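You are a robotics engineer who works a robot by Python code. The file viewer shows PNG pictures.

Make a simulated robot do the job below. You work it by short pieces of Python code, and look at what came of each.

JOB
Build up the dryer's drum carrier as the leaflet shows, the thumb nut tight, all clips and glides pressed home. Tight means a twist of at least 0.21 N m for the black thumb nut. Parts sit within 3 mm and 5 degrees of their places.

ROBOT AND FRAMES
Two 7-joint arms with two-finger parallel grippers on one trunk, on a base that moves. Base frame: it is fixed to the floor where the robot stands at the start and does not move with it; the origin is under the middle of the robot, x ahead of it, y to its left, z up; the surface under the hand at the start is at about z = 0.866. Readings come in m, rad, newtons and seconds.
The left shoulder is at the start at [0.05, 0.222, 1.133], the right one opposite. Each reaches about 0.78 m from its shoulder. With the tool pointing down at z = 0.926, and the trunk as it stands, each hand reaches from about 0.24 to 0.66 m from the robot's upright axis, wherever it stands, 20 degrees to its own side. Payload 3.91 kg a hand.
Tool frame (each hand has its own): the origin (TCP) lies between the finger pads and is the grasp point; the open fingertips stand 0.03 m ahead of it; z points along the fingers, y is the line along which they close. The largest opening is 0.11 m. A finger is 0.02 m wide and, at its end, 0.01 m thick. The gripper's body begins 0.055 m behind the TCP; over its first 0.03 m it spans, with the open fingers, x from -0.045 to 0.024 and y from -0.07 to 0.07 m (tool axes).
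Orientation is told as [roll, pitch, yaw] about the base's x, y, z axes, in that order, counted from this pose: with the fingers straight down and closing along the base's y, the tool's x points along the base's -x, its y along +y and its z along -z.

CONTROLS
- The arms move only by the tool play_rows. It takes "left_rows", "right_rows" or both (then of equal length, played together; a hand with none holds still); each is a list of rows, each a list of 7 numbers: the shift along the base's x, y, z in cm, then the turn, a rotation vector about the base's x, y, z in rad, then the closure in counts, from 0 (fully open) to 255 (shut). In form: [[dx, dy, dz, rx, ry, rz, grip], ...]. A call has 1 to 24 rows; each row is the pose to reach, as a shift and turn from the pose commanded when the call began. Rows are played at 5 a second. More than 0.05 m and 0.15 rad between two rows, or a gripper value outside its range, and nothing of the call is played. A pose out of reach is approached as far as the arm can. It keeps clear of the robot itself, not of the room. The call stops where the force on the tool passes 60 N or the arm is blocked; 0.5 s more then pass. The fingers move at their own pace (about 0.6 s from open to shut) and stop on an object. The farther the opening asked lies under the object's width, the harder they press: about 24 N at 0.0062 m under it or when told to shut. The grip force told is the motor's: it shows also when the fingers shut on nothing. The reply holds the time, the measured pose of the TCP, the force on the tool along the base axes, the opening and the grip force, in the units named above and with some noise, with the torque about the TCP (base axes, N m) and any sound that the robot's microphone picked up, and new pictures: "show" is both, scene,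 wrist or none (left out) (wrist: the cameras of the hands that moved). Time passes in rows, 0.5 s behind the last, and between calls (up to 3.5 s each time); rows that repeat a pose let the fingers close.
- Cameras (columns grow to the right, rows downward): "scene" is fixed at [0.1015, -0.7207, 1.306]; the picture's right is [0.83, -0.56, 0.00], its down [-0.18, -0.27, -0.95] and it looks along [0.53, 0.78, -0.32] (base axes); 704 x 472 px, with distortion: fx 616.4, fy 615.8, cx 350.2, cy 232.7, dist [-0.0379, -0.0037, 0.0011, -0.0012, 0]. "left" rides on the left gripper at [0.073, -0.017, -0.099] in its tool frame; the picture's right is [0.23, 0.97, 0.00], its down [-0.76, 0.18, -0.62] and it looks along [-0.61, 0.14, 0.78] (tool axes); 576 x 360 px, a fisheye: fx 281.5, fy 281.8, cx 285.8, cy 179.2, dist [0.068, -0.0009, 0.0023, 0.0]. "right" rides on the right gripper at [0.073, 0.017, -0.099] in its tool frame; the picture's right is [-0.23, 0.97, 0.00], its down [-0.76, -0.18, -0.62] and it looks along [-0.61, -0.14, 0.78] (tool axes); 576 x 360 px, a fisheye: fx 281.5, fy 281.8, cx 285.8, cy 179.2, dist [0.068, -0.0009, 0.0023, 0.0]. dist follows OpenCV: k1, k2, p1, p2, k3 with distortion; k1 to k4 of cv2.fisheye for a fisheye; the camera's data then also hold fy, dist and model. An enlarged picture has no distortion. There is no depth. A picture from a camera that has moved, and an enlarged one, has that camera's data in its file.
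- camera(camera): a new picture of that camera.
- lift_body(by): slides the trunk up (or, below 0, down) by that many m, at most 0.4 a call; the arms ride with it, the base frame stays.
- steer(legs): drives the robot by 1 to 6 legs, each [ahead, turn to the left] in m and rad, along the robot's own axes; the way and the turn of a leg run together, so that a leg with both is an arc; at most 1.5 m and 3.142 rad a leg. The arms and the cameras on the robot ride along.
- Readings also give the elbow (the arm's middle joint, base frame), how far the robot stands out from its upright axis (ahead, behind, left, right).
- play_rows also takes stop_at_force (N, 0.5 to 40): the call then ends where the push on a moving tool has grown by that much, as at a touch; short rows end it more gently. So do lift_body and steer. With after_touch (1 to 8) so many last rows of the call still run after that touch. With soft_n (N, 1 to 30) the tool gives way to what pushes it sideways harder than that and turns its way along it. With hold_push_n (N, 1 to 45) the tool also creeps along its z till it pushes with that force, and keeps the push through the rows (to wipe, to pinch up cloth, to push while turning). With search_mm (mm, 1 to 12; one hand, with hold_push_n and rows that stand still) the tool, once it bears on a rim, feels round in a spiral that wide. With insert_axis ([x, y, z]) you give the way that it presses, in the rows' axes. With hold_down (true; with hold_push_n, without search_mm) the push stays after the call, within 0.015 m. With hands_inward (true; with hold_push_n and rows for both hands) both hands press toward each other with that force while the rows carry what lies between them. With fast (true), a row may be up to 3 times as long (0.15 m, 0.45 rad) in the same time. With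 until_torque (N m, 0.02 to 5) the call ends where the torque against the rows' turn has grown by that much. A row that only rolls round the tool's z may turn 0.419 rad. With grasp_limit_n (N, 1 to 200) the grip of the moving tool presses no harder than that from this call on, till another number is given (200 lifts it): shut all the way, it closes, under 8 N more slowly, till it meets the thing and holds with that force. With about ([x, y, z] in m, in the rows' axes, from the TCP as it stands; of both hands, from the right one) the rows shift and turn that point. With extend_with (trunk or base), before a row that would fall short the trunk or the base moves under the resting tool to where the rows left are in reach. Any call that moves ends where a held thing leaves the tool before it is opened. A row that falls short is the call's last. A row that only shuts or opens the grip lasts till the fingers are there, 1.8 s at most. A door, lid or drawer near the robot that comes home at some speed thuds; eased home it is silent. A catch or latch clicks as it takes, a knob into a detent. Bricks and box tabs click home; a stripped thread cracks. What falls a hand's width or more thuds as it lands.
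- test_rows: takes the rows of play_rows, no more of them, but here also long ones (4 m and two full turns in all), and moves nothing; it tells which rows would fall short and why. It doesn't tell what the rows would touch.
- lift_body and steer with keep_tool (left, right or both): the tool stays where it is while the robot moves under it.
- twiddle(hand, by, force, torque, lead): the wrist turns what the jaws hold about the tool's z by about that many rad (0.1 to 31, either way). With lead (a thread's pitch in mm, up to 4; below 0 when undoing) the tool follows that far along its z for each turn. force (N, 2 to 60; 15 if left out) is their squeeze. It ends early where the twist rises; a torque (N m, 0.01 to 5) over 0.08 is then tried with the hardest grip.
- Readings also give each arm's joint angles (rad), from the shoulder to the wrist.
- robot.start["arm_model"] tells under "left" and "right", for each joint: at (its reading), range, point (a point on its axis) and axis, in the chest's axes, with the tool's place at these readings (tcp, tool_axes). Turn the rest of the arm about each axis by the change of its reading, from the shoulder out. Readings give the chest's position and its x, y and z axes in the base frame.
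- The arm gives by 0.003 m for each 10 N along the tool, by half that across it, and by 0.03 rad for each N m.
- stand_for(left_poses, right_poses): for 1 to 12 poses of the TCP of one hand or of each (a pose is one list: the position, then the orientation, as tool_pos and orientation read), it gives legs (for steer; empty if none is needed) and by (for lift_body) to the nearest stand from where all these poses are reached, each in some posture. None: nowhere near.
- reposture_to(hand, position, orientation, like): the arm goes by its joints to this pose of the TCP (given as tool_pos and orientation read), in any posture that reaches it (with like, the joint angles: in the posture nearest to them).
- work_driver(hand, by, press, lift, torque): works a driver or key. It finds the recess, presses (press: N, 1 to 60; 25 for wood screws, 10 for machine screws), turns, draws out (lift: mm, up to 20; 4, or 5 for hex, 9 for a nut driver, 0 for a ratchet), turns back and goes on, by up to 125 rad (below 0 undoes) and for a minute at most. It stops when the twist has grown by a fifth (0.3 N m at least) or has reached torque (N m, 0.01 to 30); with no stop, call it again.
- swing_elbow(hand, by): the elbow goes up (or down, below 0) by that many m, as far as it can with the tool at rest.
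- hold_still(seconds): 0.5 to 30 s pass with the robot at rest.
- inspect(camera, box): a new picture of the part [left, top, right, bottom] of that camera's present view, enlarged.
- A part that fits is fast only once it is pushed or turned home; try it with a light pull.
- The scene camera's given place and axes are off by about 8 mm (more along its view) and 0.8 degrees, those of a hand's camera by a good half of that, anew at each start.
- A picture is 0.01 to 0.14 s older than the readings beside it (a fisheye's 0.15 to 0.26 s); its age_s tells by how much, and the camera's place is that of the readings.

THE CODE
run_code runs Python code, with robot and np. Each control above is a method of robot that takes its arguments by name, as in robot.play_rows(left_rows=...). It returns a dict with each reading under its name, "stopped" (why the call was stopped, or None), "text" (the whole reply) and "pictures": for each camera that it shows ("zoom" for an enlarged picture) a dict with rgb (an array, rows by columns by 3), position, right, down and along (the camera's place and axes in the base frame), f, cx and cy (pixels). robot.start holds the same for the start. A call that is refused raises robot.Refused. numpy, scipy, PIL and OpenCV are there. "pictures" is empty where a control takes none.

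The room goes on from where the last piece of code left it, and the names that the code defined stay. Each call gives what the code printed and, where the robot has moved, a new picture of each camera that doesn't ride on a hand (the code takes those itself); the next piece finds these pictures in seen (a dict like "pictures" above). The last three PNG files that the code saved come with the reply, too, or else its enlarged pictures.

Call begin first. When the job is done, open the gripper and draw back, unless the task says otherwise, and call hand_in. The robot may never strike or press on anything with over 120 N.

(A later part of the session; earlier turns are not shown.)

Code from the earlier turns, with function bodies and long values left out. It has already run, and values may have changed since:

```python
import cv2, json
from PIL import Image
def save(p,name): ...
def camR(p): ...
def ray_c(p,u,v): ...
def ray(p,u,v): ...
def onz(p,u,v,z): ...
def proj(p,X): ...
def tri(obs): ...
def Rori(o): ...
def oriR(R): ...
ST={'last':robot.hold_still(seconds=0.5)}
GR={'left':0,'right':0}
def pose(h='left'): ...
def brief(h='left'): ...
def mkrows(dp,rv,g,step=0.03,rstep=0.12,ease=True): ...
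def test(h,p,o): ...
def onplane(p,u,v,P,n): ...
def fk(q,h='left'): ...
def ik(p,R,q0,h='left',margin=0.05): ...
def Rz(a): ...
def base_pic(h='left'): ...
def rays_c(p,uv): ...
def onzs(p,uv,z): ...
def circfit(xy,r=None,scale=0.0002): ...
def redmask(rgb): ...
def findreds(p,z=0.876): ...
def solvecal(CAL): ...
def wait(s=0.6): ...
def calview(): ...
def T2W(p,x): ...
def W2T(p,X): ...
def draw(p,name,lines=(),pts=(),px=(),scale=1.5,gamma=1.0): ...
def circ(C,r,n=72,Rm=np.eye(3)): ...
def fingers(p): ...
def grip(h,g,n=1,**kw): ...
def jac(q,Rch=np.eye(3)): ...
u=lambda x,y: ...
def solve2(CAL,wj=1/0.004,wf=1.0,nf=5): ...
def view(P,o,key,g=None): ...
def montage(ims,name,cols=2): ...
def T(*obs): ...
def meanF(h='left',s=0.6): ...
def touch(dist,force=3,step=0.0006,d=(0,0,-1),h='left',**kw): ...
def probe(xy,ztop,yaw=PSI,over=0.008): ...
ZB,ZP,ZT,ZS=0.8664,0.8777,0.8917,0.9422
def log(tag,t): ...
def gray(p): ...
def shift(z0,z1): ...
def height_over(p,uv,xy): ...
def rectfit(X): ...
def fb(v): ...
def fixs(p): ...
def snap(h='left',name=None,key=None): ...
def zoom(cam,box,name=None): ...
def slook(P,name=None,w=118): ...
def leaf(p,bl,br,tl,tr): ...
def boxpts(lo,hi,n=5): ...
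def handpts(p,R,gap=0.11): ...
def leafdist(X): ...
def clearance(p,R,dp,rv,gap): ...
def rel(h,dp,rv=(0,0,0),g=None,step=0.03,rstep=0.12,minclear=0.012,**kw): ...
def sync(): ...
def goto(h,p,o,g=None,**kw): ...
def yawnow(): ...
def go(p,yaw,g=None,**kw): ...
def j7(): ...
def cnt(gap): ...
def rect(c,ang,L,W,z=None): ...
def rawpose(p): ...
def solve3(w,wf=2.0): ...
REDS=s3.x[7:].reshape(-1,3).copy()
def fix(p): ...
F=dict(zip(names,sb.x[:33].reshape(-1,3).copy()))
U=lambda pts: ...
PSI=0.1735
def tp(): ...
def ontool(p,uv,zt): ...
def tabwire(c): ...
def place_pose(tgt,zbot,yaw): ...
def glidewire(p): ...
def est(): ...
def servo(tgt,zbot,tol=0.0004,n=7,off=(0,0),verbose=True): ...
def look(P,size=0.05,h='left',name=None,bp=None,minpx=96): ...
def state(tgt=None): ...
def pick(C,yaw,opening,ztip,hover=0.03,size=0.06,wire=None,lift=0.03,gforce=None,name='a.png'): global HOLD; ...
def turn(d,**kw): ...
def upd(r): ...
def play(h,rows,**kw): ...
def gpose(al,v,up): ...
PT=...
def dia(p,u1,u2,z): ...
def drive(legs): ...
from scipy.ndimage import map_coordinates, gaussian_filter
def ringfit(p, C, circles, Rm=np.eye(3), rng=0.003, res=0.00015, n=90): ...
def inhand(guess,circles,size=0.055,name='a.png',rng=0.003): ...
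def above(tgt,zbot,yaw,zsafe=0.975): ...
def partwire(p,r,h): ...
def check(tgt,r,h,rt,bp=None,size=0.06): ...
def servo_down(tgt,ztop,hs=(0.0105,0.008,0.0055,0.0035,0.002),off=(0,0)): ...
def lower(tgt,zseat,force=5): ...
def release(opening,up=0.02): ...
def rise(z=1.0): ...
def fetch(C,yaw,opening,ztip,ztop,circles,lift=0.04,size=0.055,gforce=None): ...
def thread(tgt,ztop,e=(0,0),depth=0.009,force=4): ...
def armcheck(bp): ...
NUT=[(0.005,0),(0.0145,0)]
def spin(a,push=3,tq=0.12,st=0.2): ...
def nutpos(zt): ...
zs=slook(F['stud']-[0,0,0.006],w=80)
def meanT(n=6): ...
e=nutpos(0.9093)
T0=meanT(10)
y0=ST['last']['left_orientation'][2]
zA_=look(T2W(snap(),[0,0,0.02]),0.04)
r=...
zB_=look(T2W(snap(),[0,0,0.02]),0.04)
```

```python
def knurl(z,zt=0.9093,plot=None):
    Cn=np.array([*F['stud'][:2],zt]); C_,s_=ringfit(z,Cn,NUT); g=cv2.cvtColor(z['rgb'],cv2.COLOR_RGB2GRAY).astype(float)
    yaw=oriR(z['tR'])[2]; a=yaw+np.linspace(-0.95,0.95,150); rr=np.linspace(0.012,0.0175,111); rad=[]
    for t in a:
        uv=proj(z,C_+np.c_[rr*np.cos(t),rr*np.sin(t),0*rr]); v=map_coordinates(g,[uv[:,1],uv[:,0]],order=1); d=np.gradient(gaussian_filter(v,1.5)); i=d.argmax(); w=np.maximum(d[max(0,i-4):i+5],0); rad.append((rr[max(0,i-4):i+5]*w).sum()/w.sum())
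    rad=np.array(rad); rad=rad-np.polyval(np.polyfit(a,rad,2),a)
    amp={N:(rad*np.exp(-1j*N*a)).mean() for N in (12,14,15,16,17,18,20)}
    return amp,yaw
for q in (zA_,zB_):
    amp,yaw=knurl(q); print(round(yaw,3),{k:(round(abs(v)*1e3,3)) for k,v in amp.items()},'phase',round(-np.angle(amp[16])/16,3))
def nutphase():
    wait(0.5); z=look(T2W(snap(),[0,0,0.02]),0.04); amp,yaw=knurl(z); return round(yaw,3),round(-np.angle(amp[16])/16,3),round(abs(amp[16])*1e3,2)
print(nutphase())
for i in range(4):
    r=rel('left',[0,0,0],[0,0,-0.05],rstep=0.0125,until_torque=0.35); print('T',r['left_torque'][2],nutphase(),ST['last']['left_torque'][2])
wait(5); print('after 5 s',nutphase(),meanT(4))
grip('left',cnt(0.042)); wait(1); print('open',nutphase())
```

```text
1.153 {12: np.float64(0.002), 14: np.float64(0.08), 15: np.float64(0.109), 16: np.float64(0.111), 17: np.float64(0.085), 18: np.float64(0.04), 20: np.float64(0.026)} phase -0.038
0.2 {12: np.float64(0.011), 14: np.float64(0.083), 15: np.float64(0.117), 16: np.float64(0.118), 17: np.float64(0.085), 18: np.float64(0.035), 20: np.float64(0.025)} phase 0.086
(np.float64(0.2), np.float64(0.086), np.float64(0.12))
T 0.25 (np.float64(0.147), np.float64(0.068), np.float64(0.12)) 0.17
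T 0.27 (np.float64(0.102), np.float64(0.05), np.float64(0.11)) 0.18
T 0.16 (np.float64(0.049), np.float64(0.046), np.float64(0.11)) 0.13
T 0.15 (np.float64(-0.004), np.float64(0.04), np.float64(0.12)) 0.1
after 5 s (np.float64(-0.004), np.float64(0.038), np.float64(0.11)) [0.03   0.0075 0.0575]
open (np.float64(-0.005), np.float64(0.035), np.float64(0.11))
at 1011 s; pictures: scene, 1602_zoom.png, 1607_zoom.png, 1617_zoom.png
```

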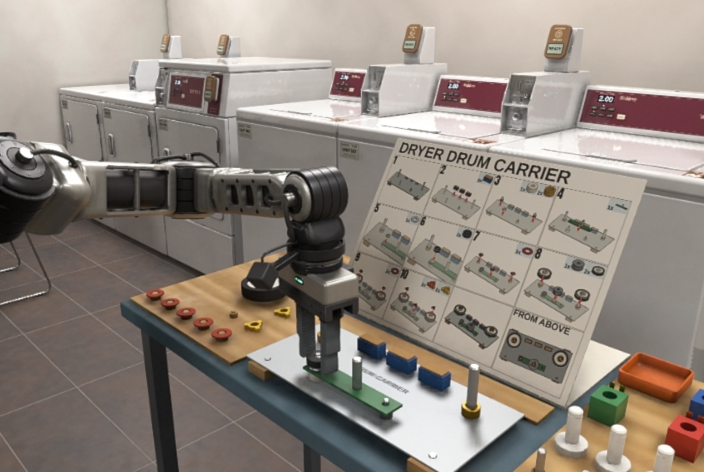

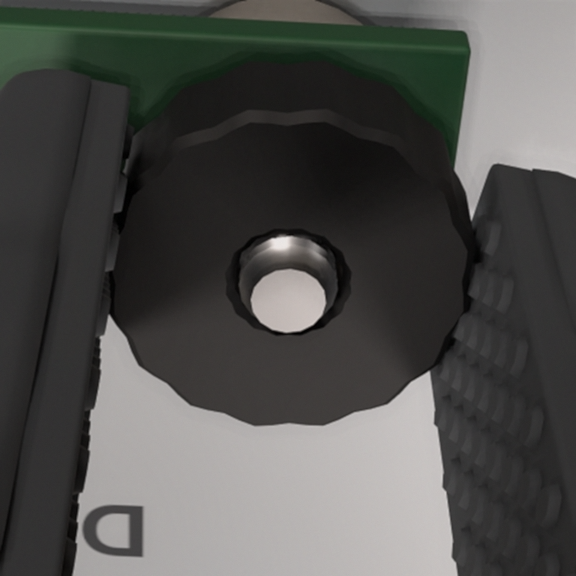

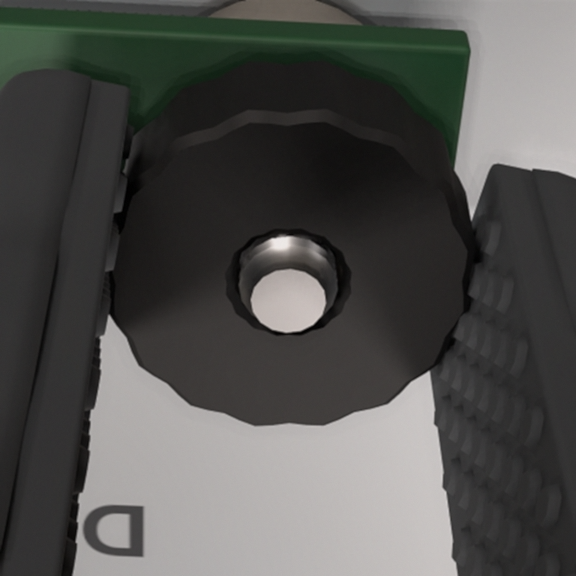

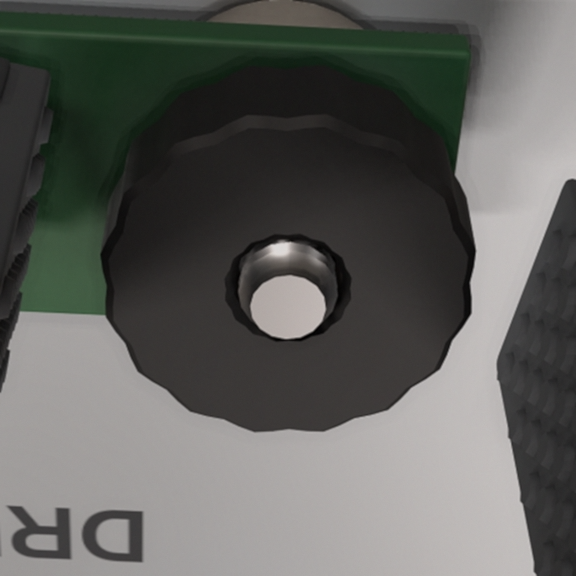

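```python
def outline(z,zt=0.9093):
    Cn=np.array([*F['stud'][:2],zt]); C_,s_=ringfit(z,Cn,NUT); g=cv2.cvtColor(z['rgb'],cv2.COLOR_RGB2GRAY).astype(float)
    yaw=oriR(z['tR'])[2]; a=yaw+np.linspace(-1.25,1.25,250); rr=np.linspace(0.012,0.0175,111); rad=[]
    for t in a:
        uv=proj(z,C_+np.c_[rr*np.cos(t),rr*np.sin(t),0*rr]); v=map_coordinates(g,[uv[:,1],uv[:,0]],order=1); d=np.gradient(gaussian_filter(v,1.5)); i=d.argmax(); w=np.maximum(d[max(0,i-4):i+5],0); rad.append((rr[max(0,i-4):i+5]*w).sum()/w.sum())
    rad=np.array(rad); return a,rad-np.polyval(np.polyfit(a,rad,4),a)
z=look(T2W(est(),[0,0,0.02]),0.04); a,rad=outline(z)
Ns=np.arange(12,20,0.1); am=[abs((rad*np.hanning(250)*np.exp(-1j*N*a)).mean()) for N in Ns]; print('N',Ns[np.argmax(am)])
def ph():
    z=look(T2W(est(),[0,0,0.02]),0.04); a,rad=outline(z); return round(-np.angle((rad*np.hanning(250)*np.exp(-16j*a)).mean())/16,3),round(oriR(z['tR'])[2],3)
print('start',ph())
for k in range(3):
    turn(0.3); e=nutpos(0.9093)
    if np.linalg.norm(e[:2])>0.0007: rel('left',[e[0]*0.7,e[1]*0.7,0])
    grip('left',255); wait(); ts=[]
    for j in range(3):
        r=rel('left',[0,0,0],[0,0,-0.1],rstep=0.05); ts.append(r['left_torque'][2])
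    grip('left',cnt(0.042)); wait(); print('torques',ts,'phase',ph())
Image.new('RGB',(8,8)).save('a.png')
```

```text
N 15.399999999999988
start (np.float64(0.035), np.float64(-0.005))
nut-tcp [ 0.8 -0.5 -2.3] score 0.40 tcp z 0.9296
torques [0.33, 0.26, 0.21] phase (np.float64(0.002), np.float64(-0.001))
nut-tcp [ 0.3  0.1 -2.2] score 0.40 tcp z 0.9295
torques [0.35, 0.19, 0.15] phase (np.float64(-0.034), np.float64(-0.009))
nut-tcp [-1.1  0.1 -1.5] score 0.40 tcp z 0.9288
torques [0.33, 0.32, 0.13] phase (np.float64(-0.072), np.float64(-0.009))
at 1034 s; pictures: scene, a.png
```

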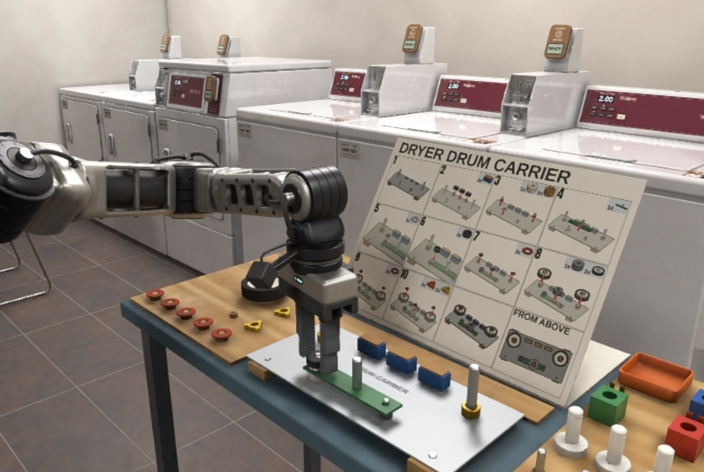

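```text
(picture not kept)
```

```python
rel('left',[0,0,0.02],step=0.005); rise(0.995)
SHT=[(0.0045,0),(0.006,-0.0015)]
ID0=np.array([0.4846,-0.2016,0.9335]); obs=[]
for P,y in [([0.475,-0.20,1.0],PSI),([0.485,-0.215,1.0],PSI+1.57)]:
    bp=view(P,[0,0,y],'tmp',g=cnt(0.06)); z=look(ID0,0.04,bp=bp); C_,s_=ringfit(z,ID0,SHT); print(C_,s_); obs.append((z,proj(z,C_)[0]))
zs=slook(ID0); C_,s_=ringfit(zs,ID0,SHT); print('scene',C_,s_); obs.append((zs,proj(zs,C_)[0])); print(T(*obs)); F['idl']=T(*obs)[0]
draw(zs,'c.png',[circ(F['idl'],0.0045)],scale=1.0)
go([0.45,-0.05,1.0],PSI)
RED=[(0.0072,0),(0.0145,0)]; ZR=0.8771
ct=fetch(REDS[0]+[0,-0.0003,0],PSI,0.038,ZR-0.006,ZR,RED); HOLD=ct+[0,0,0.0027]
```

```text
[ 0.4831 -0.2002  0.9335] 0.45418712075123724
[ 0.4827 -0.1997  0.9335] 0.3381453564847235
scene [ 0.4848 -0.2     0.9335] 0.40499838628767104
(array([ 0.4833, -0.2006,  0.9344]), array([0.0005, 0.0005, 0.0009]))
servo [[0.2, -0.7, -10.3], [-0.1, 2.5, -0.2], [-0.9, -1.3, -0.4], [-0.7, -0.9, -0.3]]
at depth [ 0.5 -0.6 -2. ]
left pos [0.422, 0.056, 0.9006] ori [-0.001, 0.003, 0.173] F [-0.5, 0.2, 0.2] gap 0.0289 gf 23.7 stop None
tcp z [np.float64(0.9012845959793547), np.float64(0.9012819392084882)] F [0.2, -0.25, 0.04] C in tool [ 0.0004 -0.0004  0.0251]
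in hand [ 0.0009 -0.      0.0242] score 0.361
at 1059 s; pictures: scene, c.png, b.png
```

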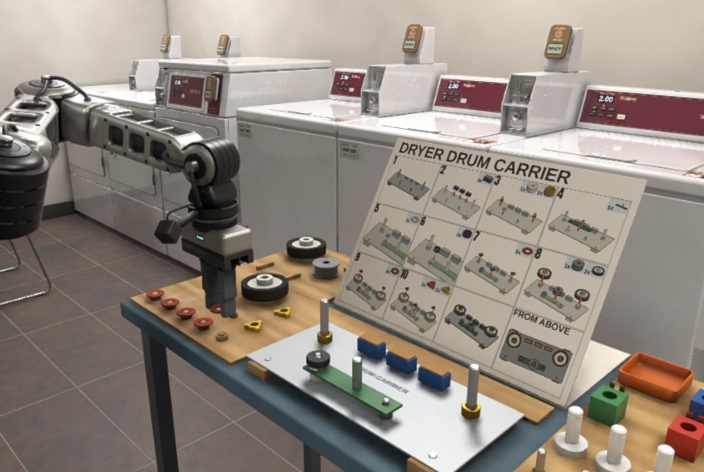

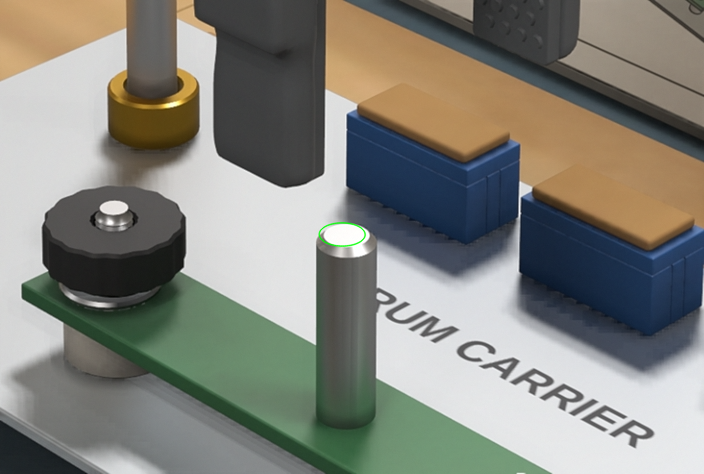

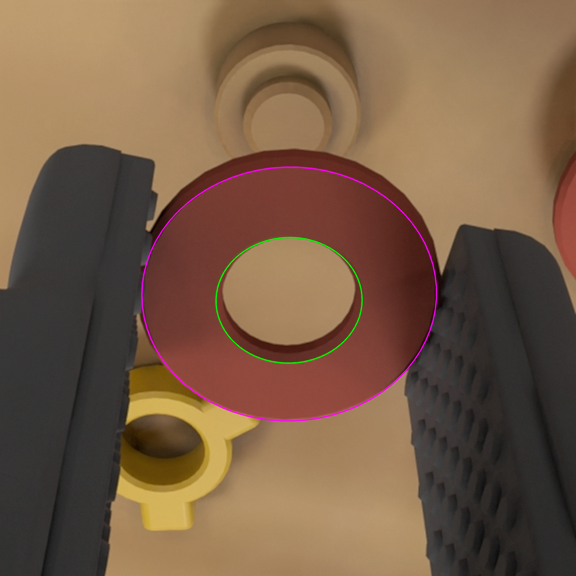

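```python
F['idl']=np.array([0.4837,-0.2010,0.934])
OFFS={'shL':(0.0,0.0006),'shR':(-0.0001,0.0006),'idl':(-0.0007,0.001)}
def put(k,zseat,r_,h_,opening,yaw=PSI,force=3,up=0.02,size=0.05):
    t=F[k]; above(t,t[2]+0.014,yaw,zsafe=0.97)
    bp,e=servo_down(t,t[2],off=OFFS[k],hs=(0.0105,0.008,0.006,0.004,0.0025))
    check(t,r_,h_,0.006,bp,size=size)
    ok=thread(t,t[2],e,depth=0.010,force=force)
    if not ok: return False
    lower(t,zseat,force=force+1); h=T2W(est(),HOLD)[2]
    if h>zseat+0.0045: print('not down',h); return False
    rel('left',[0,0,0.0005]); release(opening,up=up); rise(1.0); return True
ok=put('shL',0.8905,0.015,0.0027,0.038); print(ok)
slook([*F['shL'][:2],0.905],'c.png');
```

```text
servo [[-0.5, 1.0], [0.4, -0.0], [0.7, 0.3], [-0.1, -0.6], [0.7, -0.8], [0.1, 0.3]] gap 0.0020
bottom-target [-0.1  0.3  2. ] ori [-0.001  0.002  0.173]
bottom z 0.9346 dxy [0.1 1.2] F [-0.09  0.44  0.04] T [0.02, 0.02, 0.03] gap 0.0289 ori [-0.001  0.002  0.173]
threaded True stopped False
seat: True
bottom z 0.8895 dxy [0.9 0.1] F [0.06 0.1  0.18] T [0.01, 0.01, -0.07] gap 0.0289 ori [-0.002  0.002  0.172]
True
at 1090 s; pictures: scene, a.png, c.png
```

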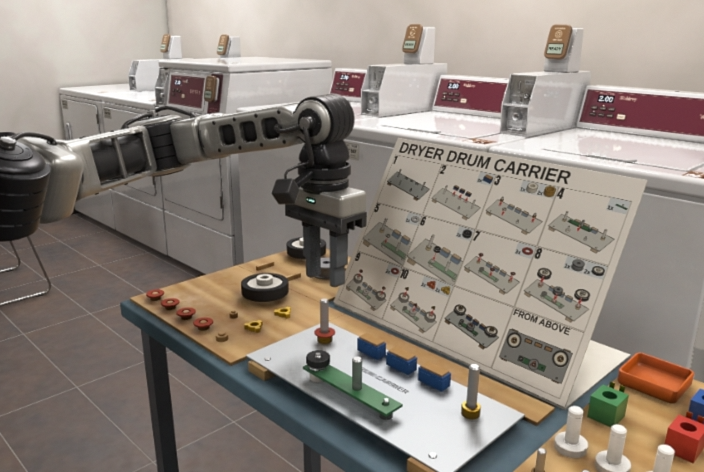

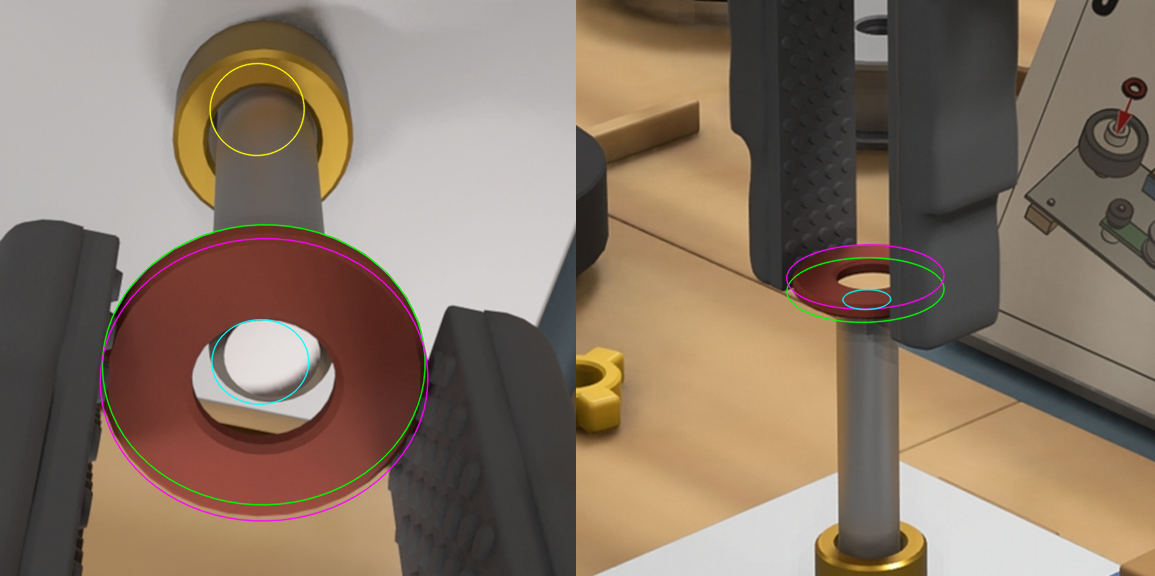

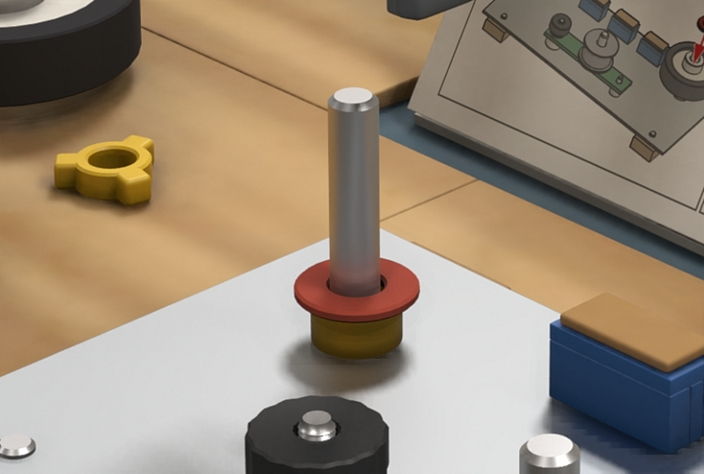

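```python
OFFS['shL']=(-0.0002,0.001); OFFS['shR']=(-0.0002,0.0008)
ct=fetch(REDS[1]+[0,-0.0003,0],PSI,0.038,ZR-0.006,ZR,RED); HOLD=ct+[0,0,0.0027]
assert 0.027<ST['last']['left_finger_gap']<0.031 and abs(ct[0])<0.003
ok=put('shR',0.8905,0.015,0.0027,0.038); print(ok)
slook([*F['shR'][:2],0.905],'c.png');
```

```text
servo [[0.8, 0.7, -14.9], [-0.3, 0.0, 1.8], [-0.4, -0.7, 1.0], [0.3, 1.2, -0.5]]
at depth [-0.3  1.1 -0.4]
left pos [0.414, 0.1036, 0.9019] ori [0.001, -0.003, 0.175] F [-0.7, -0.1, 0.5] gap 0.0291 gf 23.7 stop None
tcp z [np.float64(0.9015333646354253), np.float64(0.9015362307313644)] F [0.38, -0.34, 0.26] C in tool [0.0002 0.0001 0.0261]
in hand [ 0.0008 -0.      0.0244] score 0.365
servo [[0.1, 0.8], [-0.2, 0.2], [0.6, -0.5], [-0.8, 0.5], [-0.2, 0.6], [-0.2, 0.6]] gap 0.0034
bottom-target [0.  0.2 3.4] ori [ 0.001 -0.002  0.174]
bottom z 0.9352 dxy [-1.2  1.6] F [-0.25 -0.22  0.14] T [-0.02, 0.0, 0.01] gap 0.0291 ori [-0.    -0.002  0.175]
threaded True stopped False
seat: True
bottom z 0.8909 dxy [-0.3  1.1] F [-0.14  0.21  0.16] T [0.0, 0.0, -0.02] gap 0.0291 ori [ 0.001 -0.001  0.174]
True
at 1138 s; pictures: scene, b.png, a.png, c.png
```

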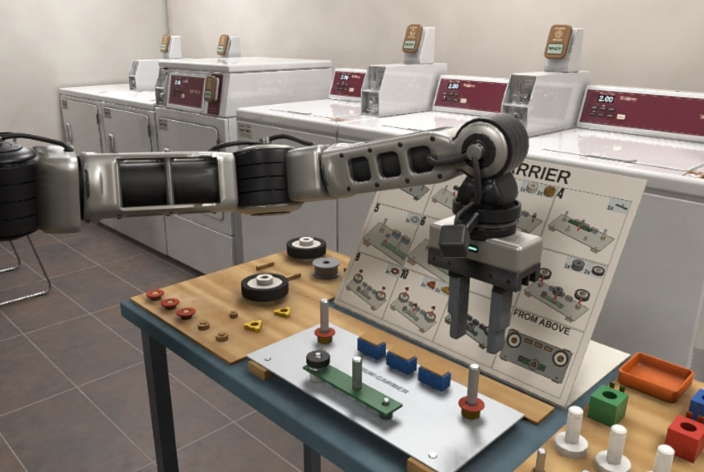

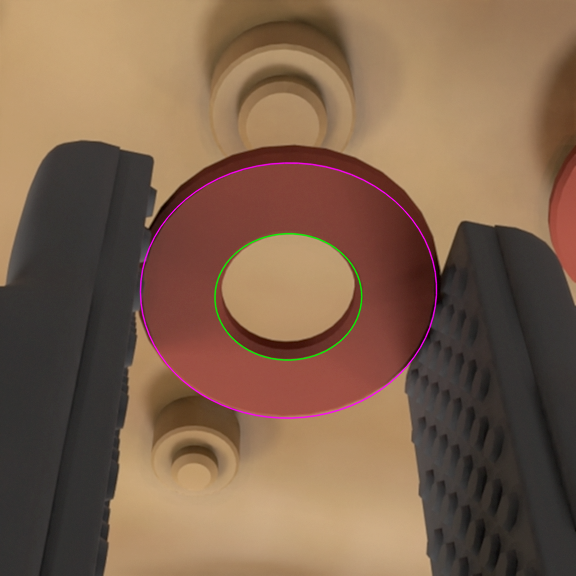

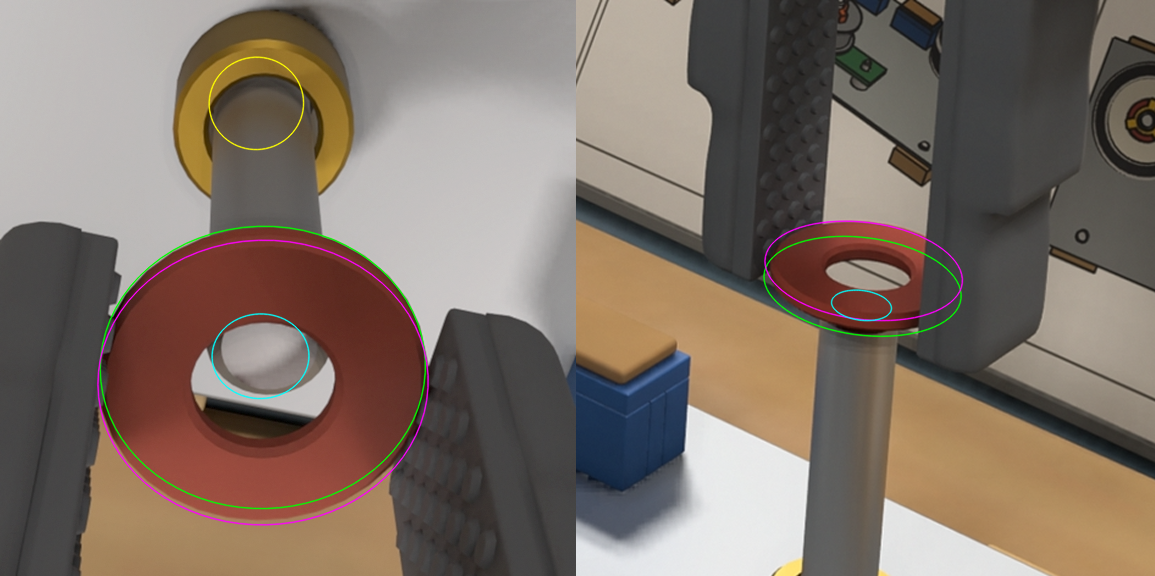

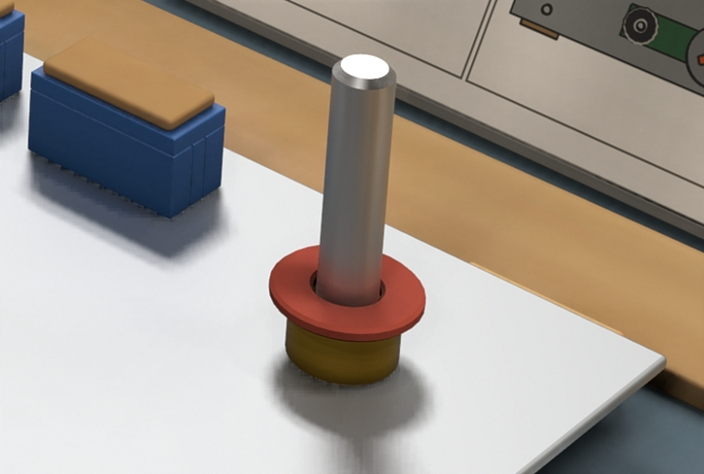

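```python
ct=fetch(REDS[2]+[0,-0.0003,0],PSI,0.038,ZR-0.0055,ZR,RED); HOLD=ct+[0,0,0.0027]
assert 0.027<ST['last']['left_finger_gap']<0.031 and abs(ct[0])<0.003
ok=put('idl',0.8935+0.03-HOLD[2],0.015,0.0027,0.038); print(ok)
slook([*F['idl'][:2],0.905],'c.png');
```

```text
servo [[-1.0, 1.3, -10.7], [-0.1, -1.7, -1.2], [0.1, -0.6, -0.5]]
at depth [ 1.   0.2 -0.6]
left pos [0.4054, 0.1532, 0.9018] ori [0.001, -0.002, 0.173] F [0.1, -0.5, 1.0] gap 0.0289 gf 24.2 stop None
tcp z [np.float64(0.9017886032207401), np.float64(0.9017893346088764)] F [-0.38, -0.07, -0.22] C in tool [ 0.0004 -0.0003  0.0259]
in hand [ 0.0007 -0.      0.0247] score 0.366
servo [[-2.1, 1.6], [1.0, -0.8], [0.4, -0.1], [-0.5, 0.5], [0.3, -0.5], [0.4, 0.2]] gap 0.0023
bottom-target [-1.1  0.8  2.3] ori [ 0.001 -0.001  0.174]
bottom z 0.9245 dxy [-0.4  0.5] F [-0.07 -0.1  -0.4 ] T [-0.01, 0.01, 0.01] gap 0.0289 ori [ 0.001 -0.001  0.174]
threaded True stopped False
seat: True
bottom z 0.8969 dxy [-1.5  1. ] F [-0.08  0.36  0.2 ] T [-0.01, -0.01, -0.02] gap 0.0289 ori [ 0.001 -0.002  0.173]
True
at 1185 s; pictures: scene, b.png, a.png, c.png
```

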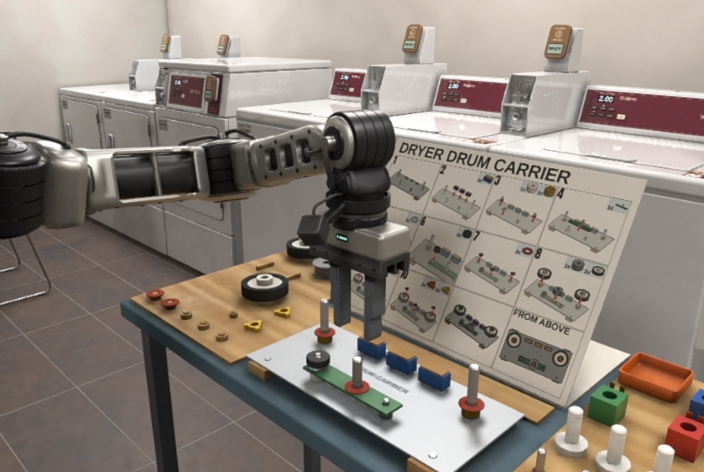

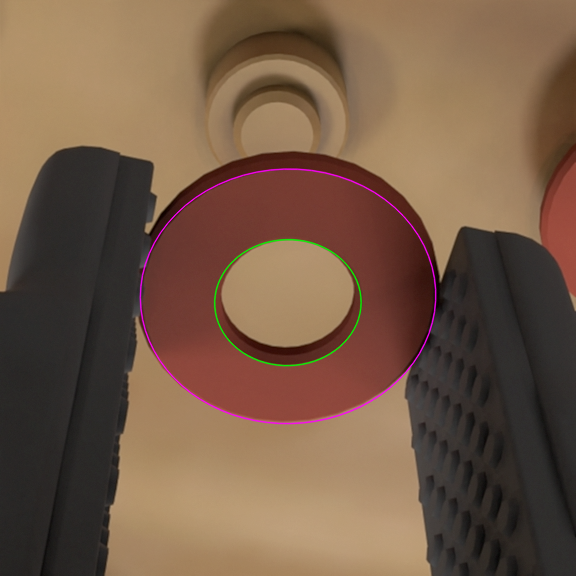

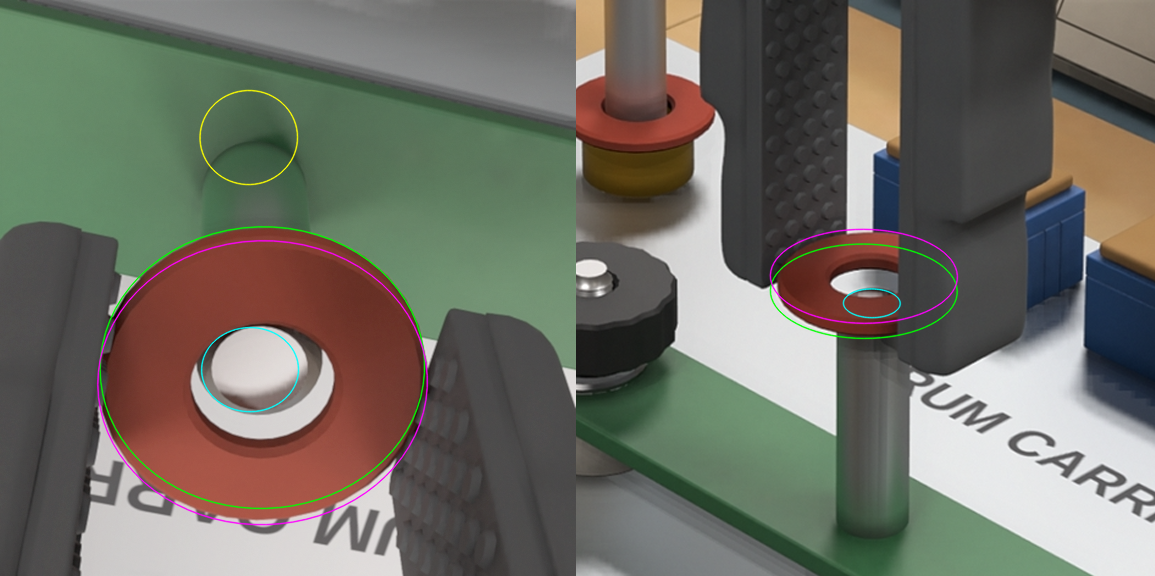

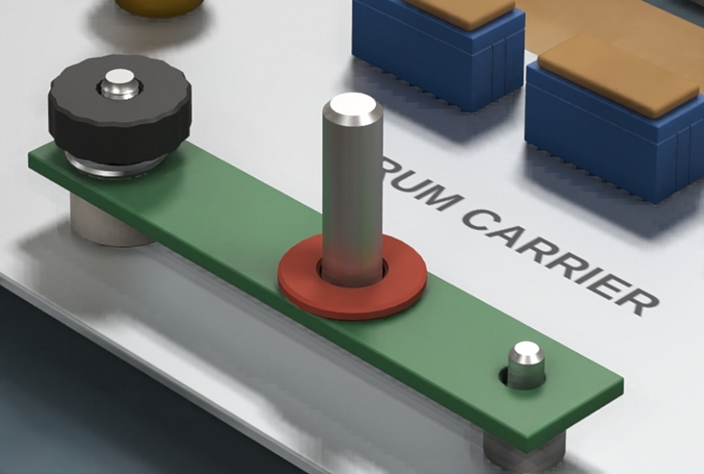

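```python
HUB=[(0.007,0),(0.0126,0)]; HW=0.0358
go([0.50,0.0,1.01],PSI)
ct=fetch(PT['wheel1'],PSI,0.090,0.878,ZB+HW,HUB,size=0.07); HOLD=ct+[0,0,HW]
t=F['shR']; rise(1.02); go([0.52,0.0,1.02],PSI); above(t,t[2]+0.014,PSI,zsafe=0.97)
bp,e=servo_down(t,t[2],off=OFFS['shR'],hs=(0.0105,0.008,0.006,0.004,0.003))
z,zs=check(t,0.013,HW,0.006,bp,size=0.10)
```

```text
servo [[-0.9, -0.3, -10.9], [-0.8, 0.8, 0.5], [0.9, -0.0, 0.5], [-1.5, 0.3, -0.4]]
at depth [-0.8 -0.7 -1.1]
left pos [0.5458, 0.154, 0.9084] ori [0.002, 0.0, 0.172] F [0.2, -0.8, -0.9] gap 0.0794 gf 23.8 stop None
tcp z [np.float64(0.9078308598547626), np.float64(0.9079331604150298)] F [-0.19, 0.01, -0.23] C in tool [-0.0005  0.0002  0.0062]
in hand [0.0013 0.0002 0.0057] score 0.241
servo [[0.3, 1.6], [-0.3, 0.3], [0.3, -1.3], [-0.5, 0.0], [-1.6, 0.5], [-0.0, 0.4]] gap 0.0023
bottom-target [-0.2  0.4  2.3] ori [-0.003  0.004  0.173]
at 1214 s; pictures: scene, b.png, a.png
```

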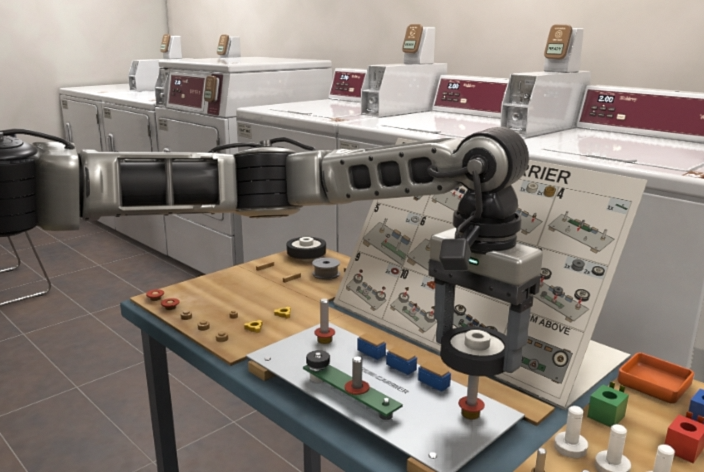

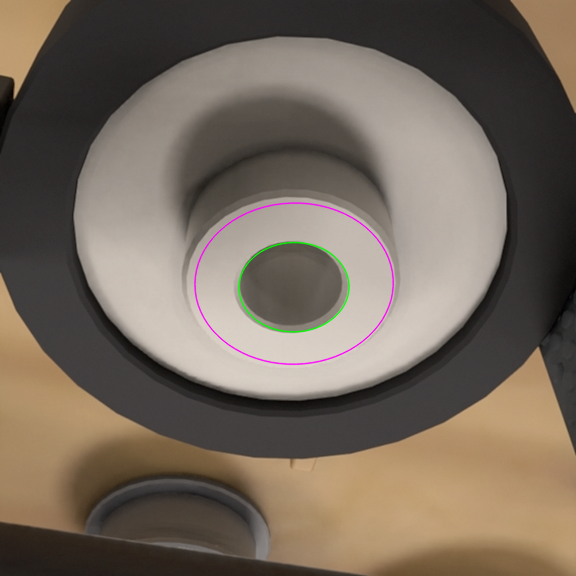

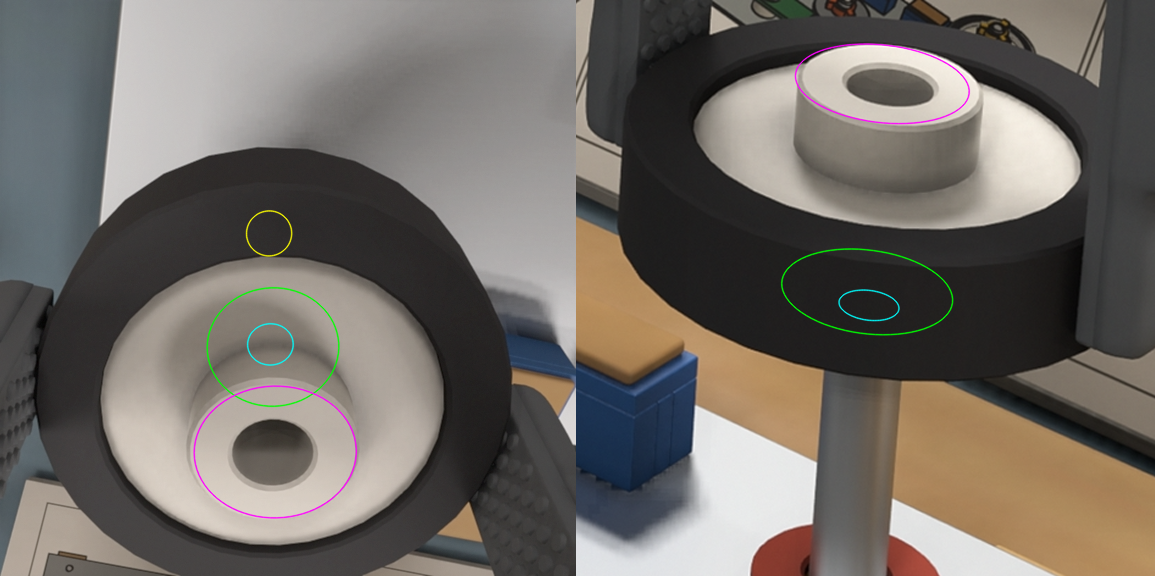

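```python
HUB=[(0.0073,0),(0.0133,0)]; HOLD[1]=-0.0001
rel('left',[-0.0003,0.0006,0])
ok=thread(t,t[2],depth=0.012,force=4)
if ok:
    lower(t,0.8932,force=5); h=T2W(est(),HOLD)[2]; print(h)
slook([*t[:2],0.915],'c.png');
```

```text
bottom z 0.9326 dxy [-1.3  0.5] F [-0.24 -0.34 -0.99] T [-0.01, 0.0, 0.03] gap 0.0794 ori [0.002 0.    0.173]
threaded True stopped False
seat: True
bottom z 0.8941 dxy [-1.   0.6] F [-0.48 -1.    0.  ] T [-0.07, -0.01, -0.03] gap 0.0794 ori [ 0.    -0.     0.174]
0.8941019801227595
at 1231 s; pictures: scene, c.png
```

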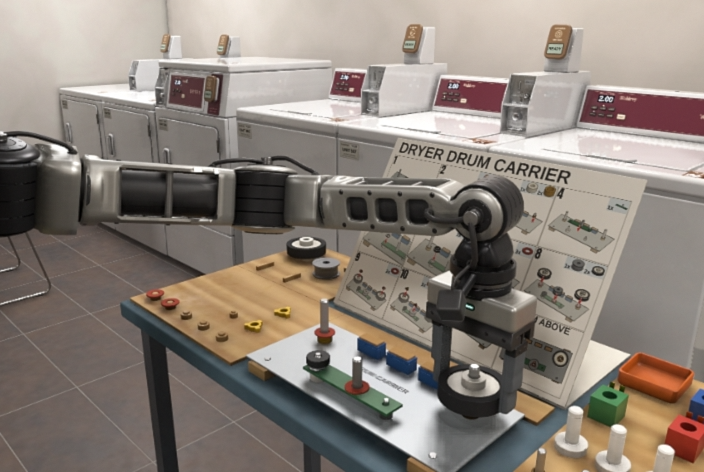

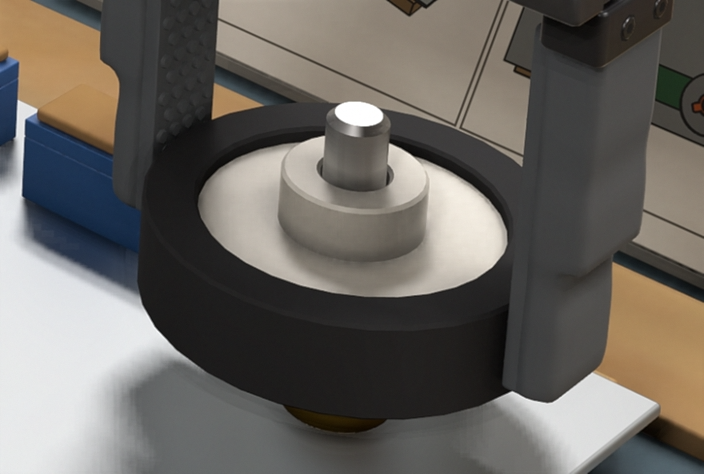

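```python
release(0.092,up=0.03); rise(1.02); go([0.40,-0.15,1.04],PSI)
drive([[0,0.796],[0.118,0],[0,-0.55]])
go([0.53,0.02,1.03],PSI); go([0.60,0.25,1.01],PSI)
print(j7(),test('left',[0.707,0.286,0.91],[0,0,PSI+0.3]))
YW=PSI+0.3
ct=fetch(PT['wheel2'],YW,0.091,0.878,ZB+HW,HUB,size=0.07); HOLD=ct+[0,0,HW]
```

```text
None [0.0897, -0.1071, -0.56]
left pos [0.5169, -0.0487, 1.0371] ori [-0.001, 0.0, 0.411] F [-0.2, 0.0, -0.1] gap 0.092 gf 0.1 stop None
-2.567 every row is in reach
servo [[0.1, 0.0, -11.9], [0.7, 1.1, 0.3], [-0.6, 0.3, 0.8]]
at depth [-0.4 -1.  -2.3]
left pos [0.7073, 0.2872, 0.9085] ori [0.002, 0.004, 0.473] F [-0.2, 0.5, -0.3] gap 0.0789 gf 24.4 stop None
tcp z [np.float64(0.9078533371708557), np.float64(0.907747346742412)] F [-0.08, -0.03, -0.16] C in tool [ 0.0007 -0.0005  0.0049]
in hand [ 0.0014 -0.0001  0.0056] score 0.292
at 1259 s; pictures: scene, b.png
```

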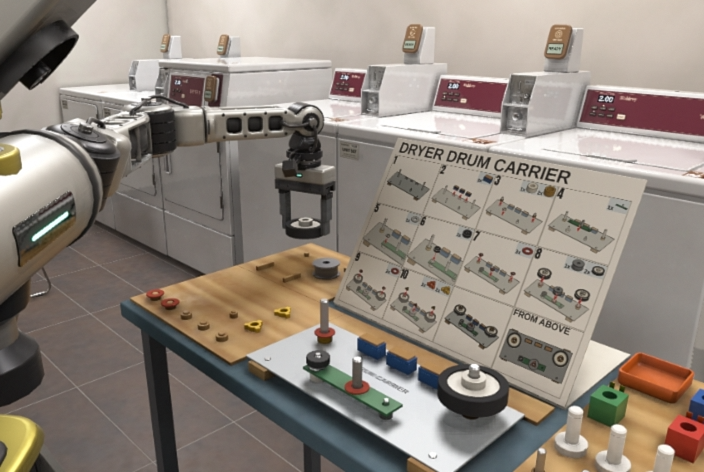

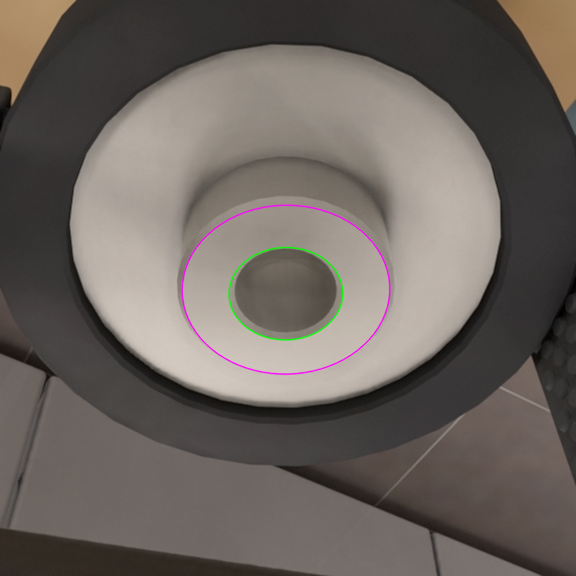

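```python
rise(0.99); go([0.58,0.25,1.0],PSI); go([0.52,0.10,1.02],PSI)
t=F['shL']; go([t[0]+0.03,t[1]+0.005,1.04],PSI)
def sight(t,n=2):
    out=[]
    for i in range(n):
        bp=est(); z=look(t,0.04,bp=bp); C_,s_=ringfit(z,t,SHT); out.append(C_-t); print('sight',((C_-t)*1000).round(1),'%.2f'%s_,proj(bp,t).round())
        if i<n-1: rel('left',[0,0,-0.003])
    draw(z,'c.png',[circ(C_,0.0045)],scale=0.8); return np.mean(out,0)[:2]
o=sight(t,3)
```

```text
sight [-0.3  1.   0. ] 0.31 [[301.  49.]]
sight [-0.3  0.4  0. ] 0.29 [[302.  51.]]
sight [0.3 0.6 0. ] 0.32 [[302.  50.]]
at 1268 s; pictures: scene, c.png
```

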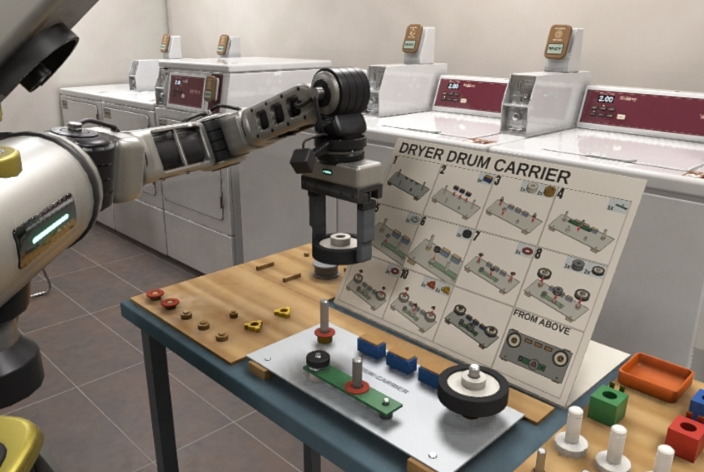

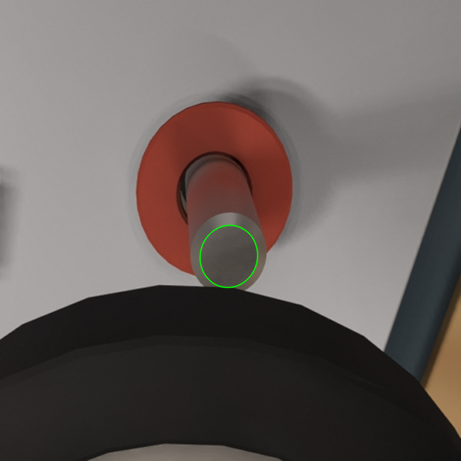

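```python
above(t,t[2]+0.014,PSI,zsafe=0.97)
bp,e=servo_down(t,t[2],off=o,hs=(0.0105,0.008,0.006,0.004,0.003))
z,zs=check(t,0.014,HW,0.006,bp,size=0.10)
ok=thread(t,t[2],e,depth=0.012,force=4)
if ok:
    lower(t,0.8935,force=5); h=T2W(est(),HOLD)[2]; print(h)
    if h<0.896: release(0.092,up=0.03); rise(1.02)
slook([*t[:2],0.915],'c.png');
```

```text
servo [[-2.0, 0.6], [0.7, -0.3], [0.3, -0.3], [0.6, 0.7], [1.1, 0.5], [-0.3, 0.6]] gap 0.0022
bottom-target [0.2 0.1 2.2] ori [-0.001 -0.001  0.169]
bottom z 0.9338 dxy [0.1 0.9] F [ 0.24  0.19 -1.18] T [0.04, 0.0, 0.0] gap 0.0789 ori [-0.002 -0.001  0.169]
threaded True stopped False
seat: True
bottom z 0.8927 dxy [-0.8  1.2] F [ 0.07 -0.01  0.23] T [-0.01, 0.01, 0.01] gap 0.0789 ori [-0.002 -0.002  0.169]
0.8926557965837104
at 1298 s; pictures: scene, a.png, c.png
```

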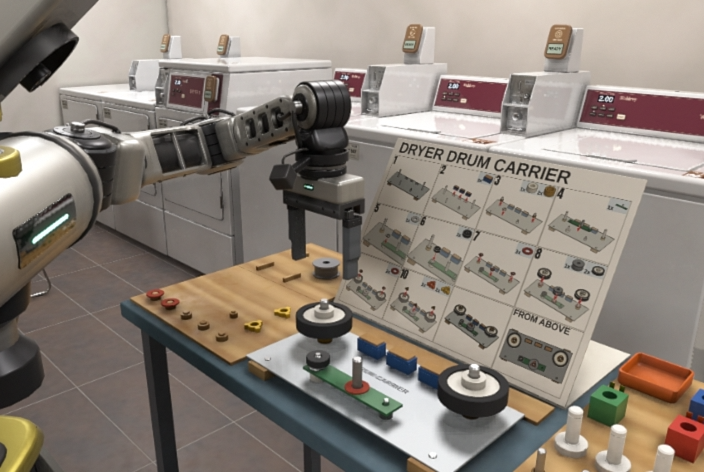

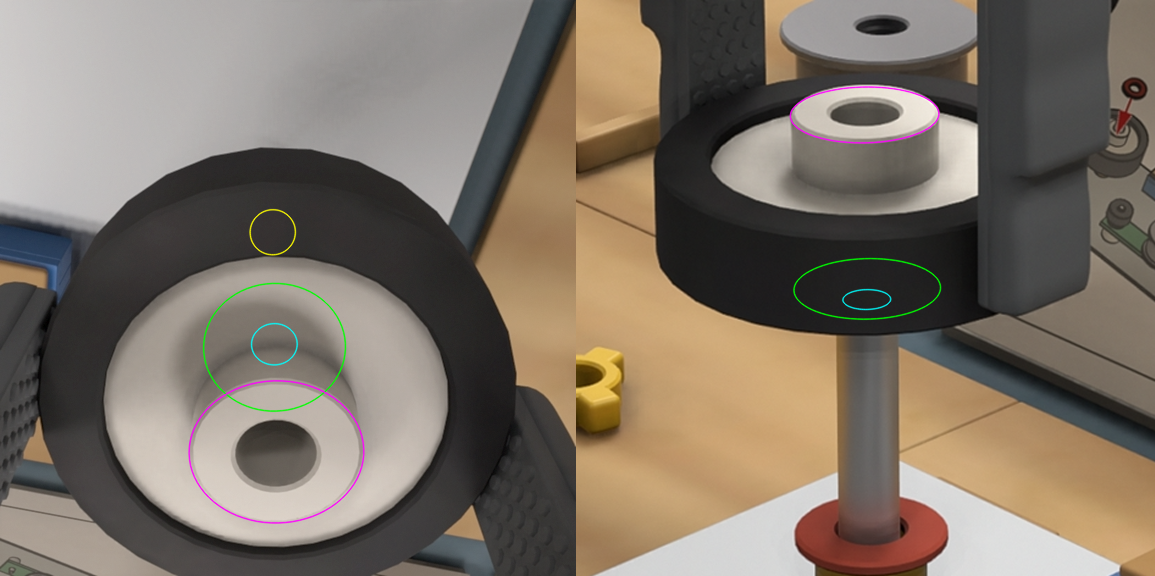

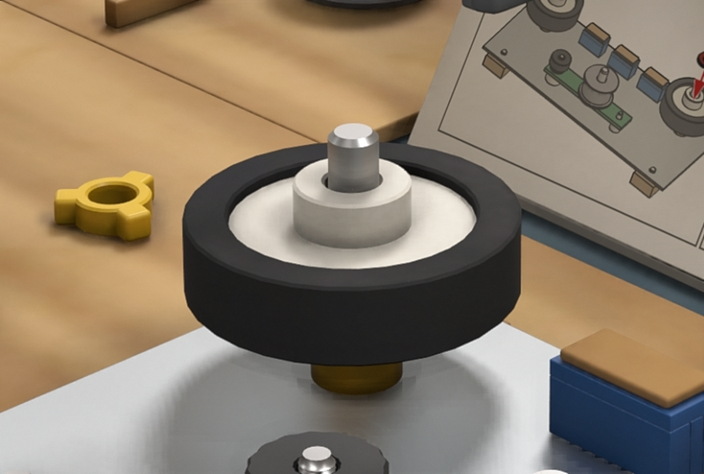

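```python
C=PT['pulley']
for y in (PSI-0.3,PSI,PSI+0.3,PSI+0.6,PSI+1.0): print(round(y,2),round(clearance(np.array([C[0],C[1],0.96]),Rori([0,0,y]),np.array([0,0,-0.065]),np.zeros(3),0.06),3), round(clearance(np.array([C[0],C[1],1.0]),Rori([0,0,y]),np.array([0,0,-0.04]),np.zeros(3),0.06),3))
go([0.53,0.12,1.01],PSI); go([0.62,0.22,0.98],PSI,g=cnt(0.06)); go([C[0],0.21,0.955],PSI,step=0.015)
HPU=0.0243; PUL=[(0.0071,0),(0.0251,0)]
go([C[0],C[1],0.945],PSI,step=0.01); bp=est(); z=look([C[0],C[1],ZB+HPU],0.07,bp=bp); C_,s_=ringfit(z,[C[0],C[1],ZB+HPU],PUL); print(C_,s_)
draw(z,'a.png',[circ(C_,0.0071),circ(C_,0.0251),circ([*C_[:2],ZB],0.0255)],scale=1.2); slook([C[0],C[1],0.95],'b.png',w=200);
```

```text
-0.13 0.017 0.017
0.17 0.026 0.027
0.47 0.021 0.024
0.77 0.023 0.023
1.17 0.004 0.03
[0.6854 0.181  0.8907] 0.34975879997968173
at 1304 s; pictures: scene, a.png, b.png
```

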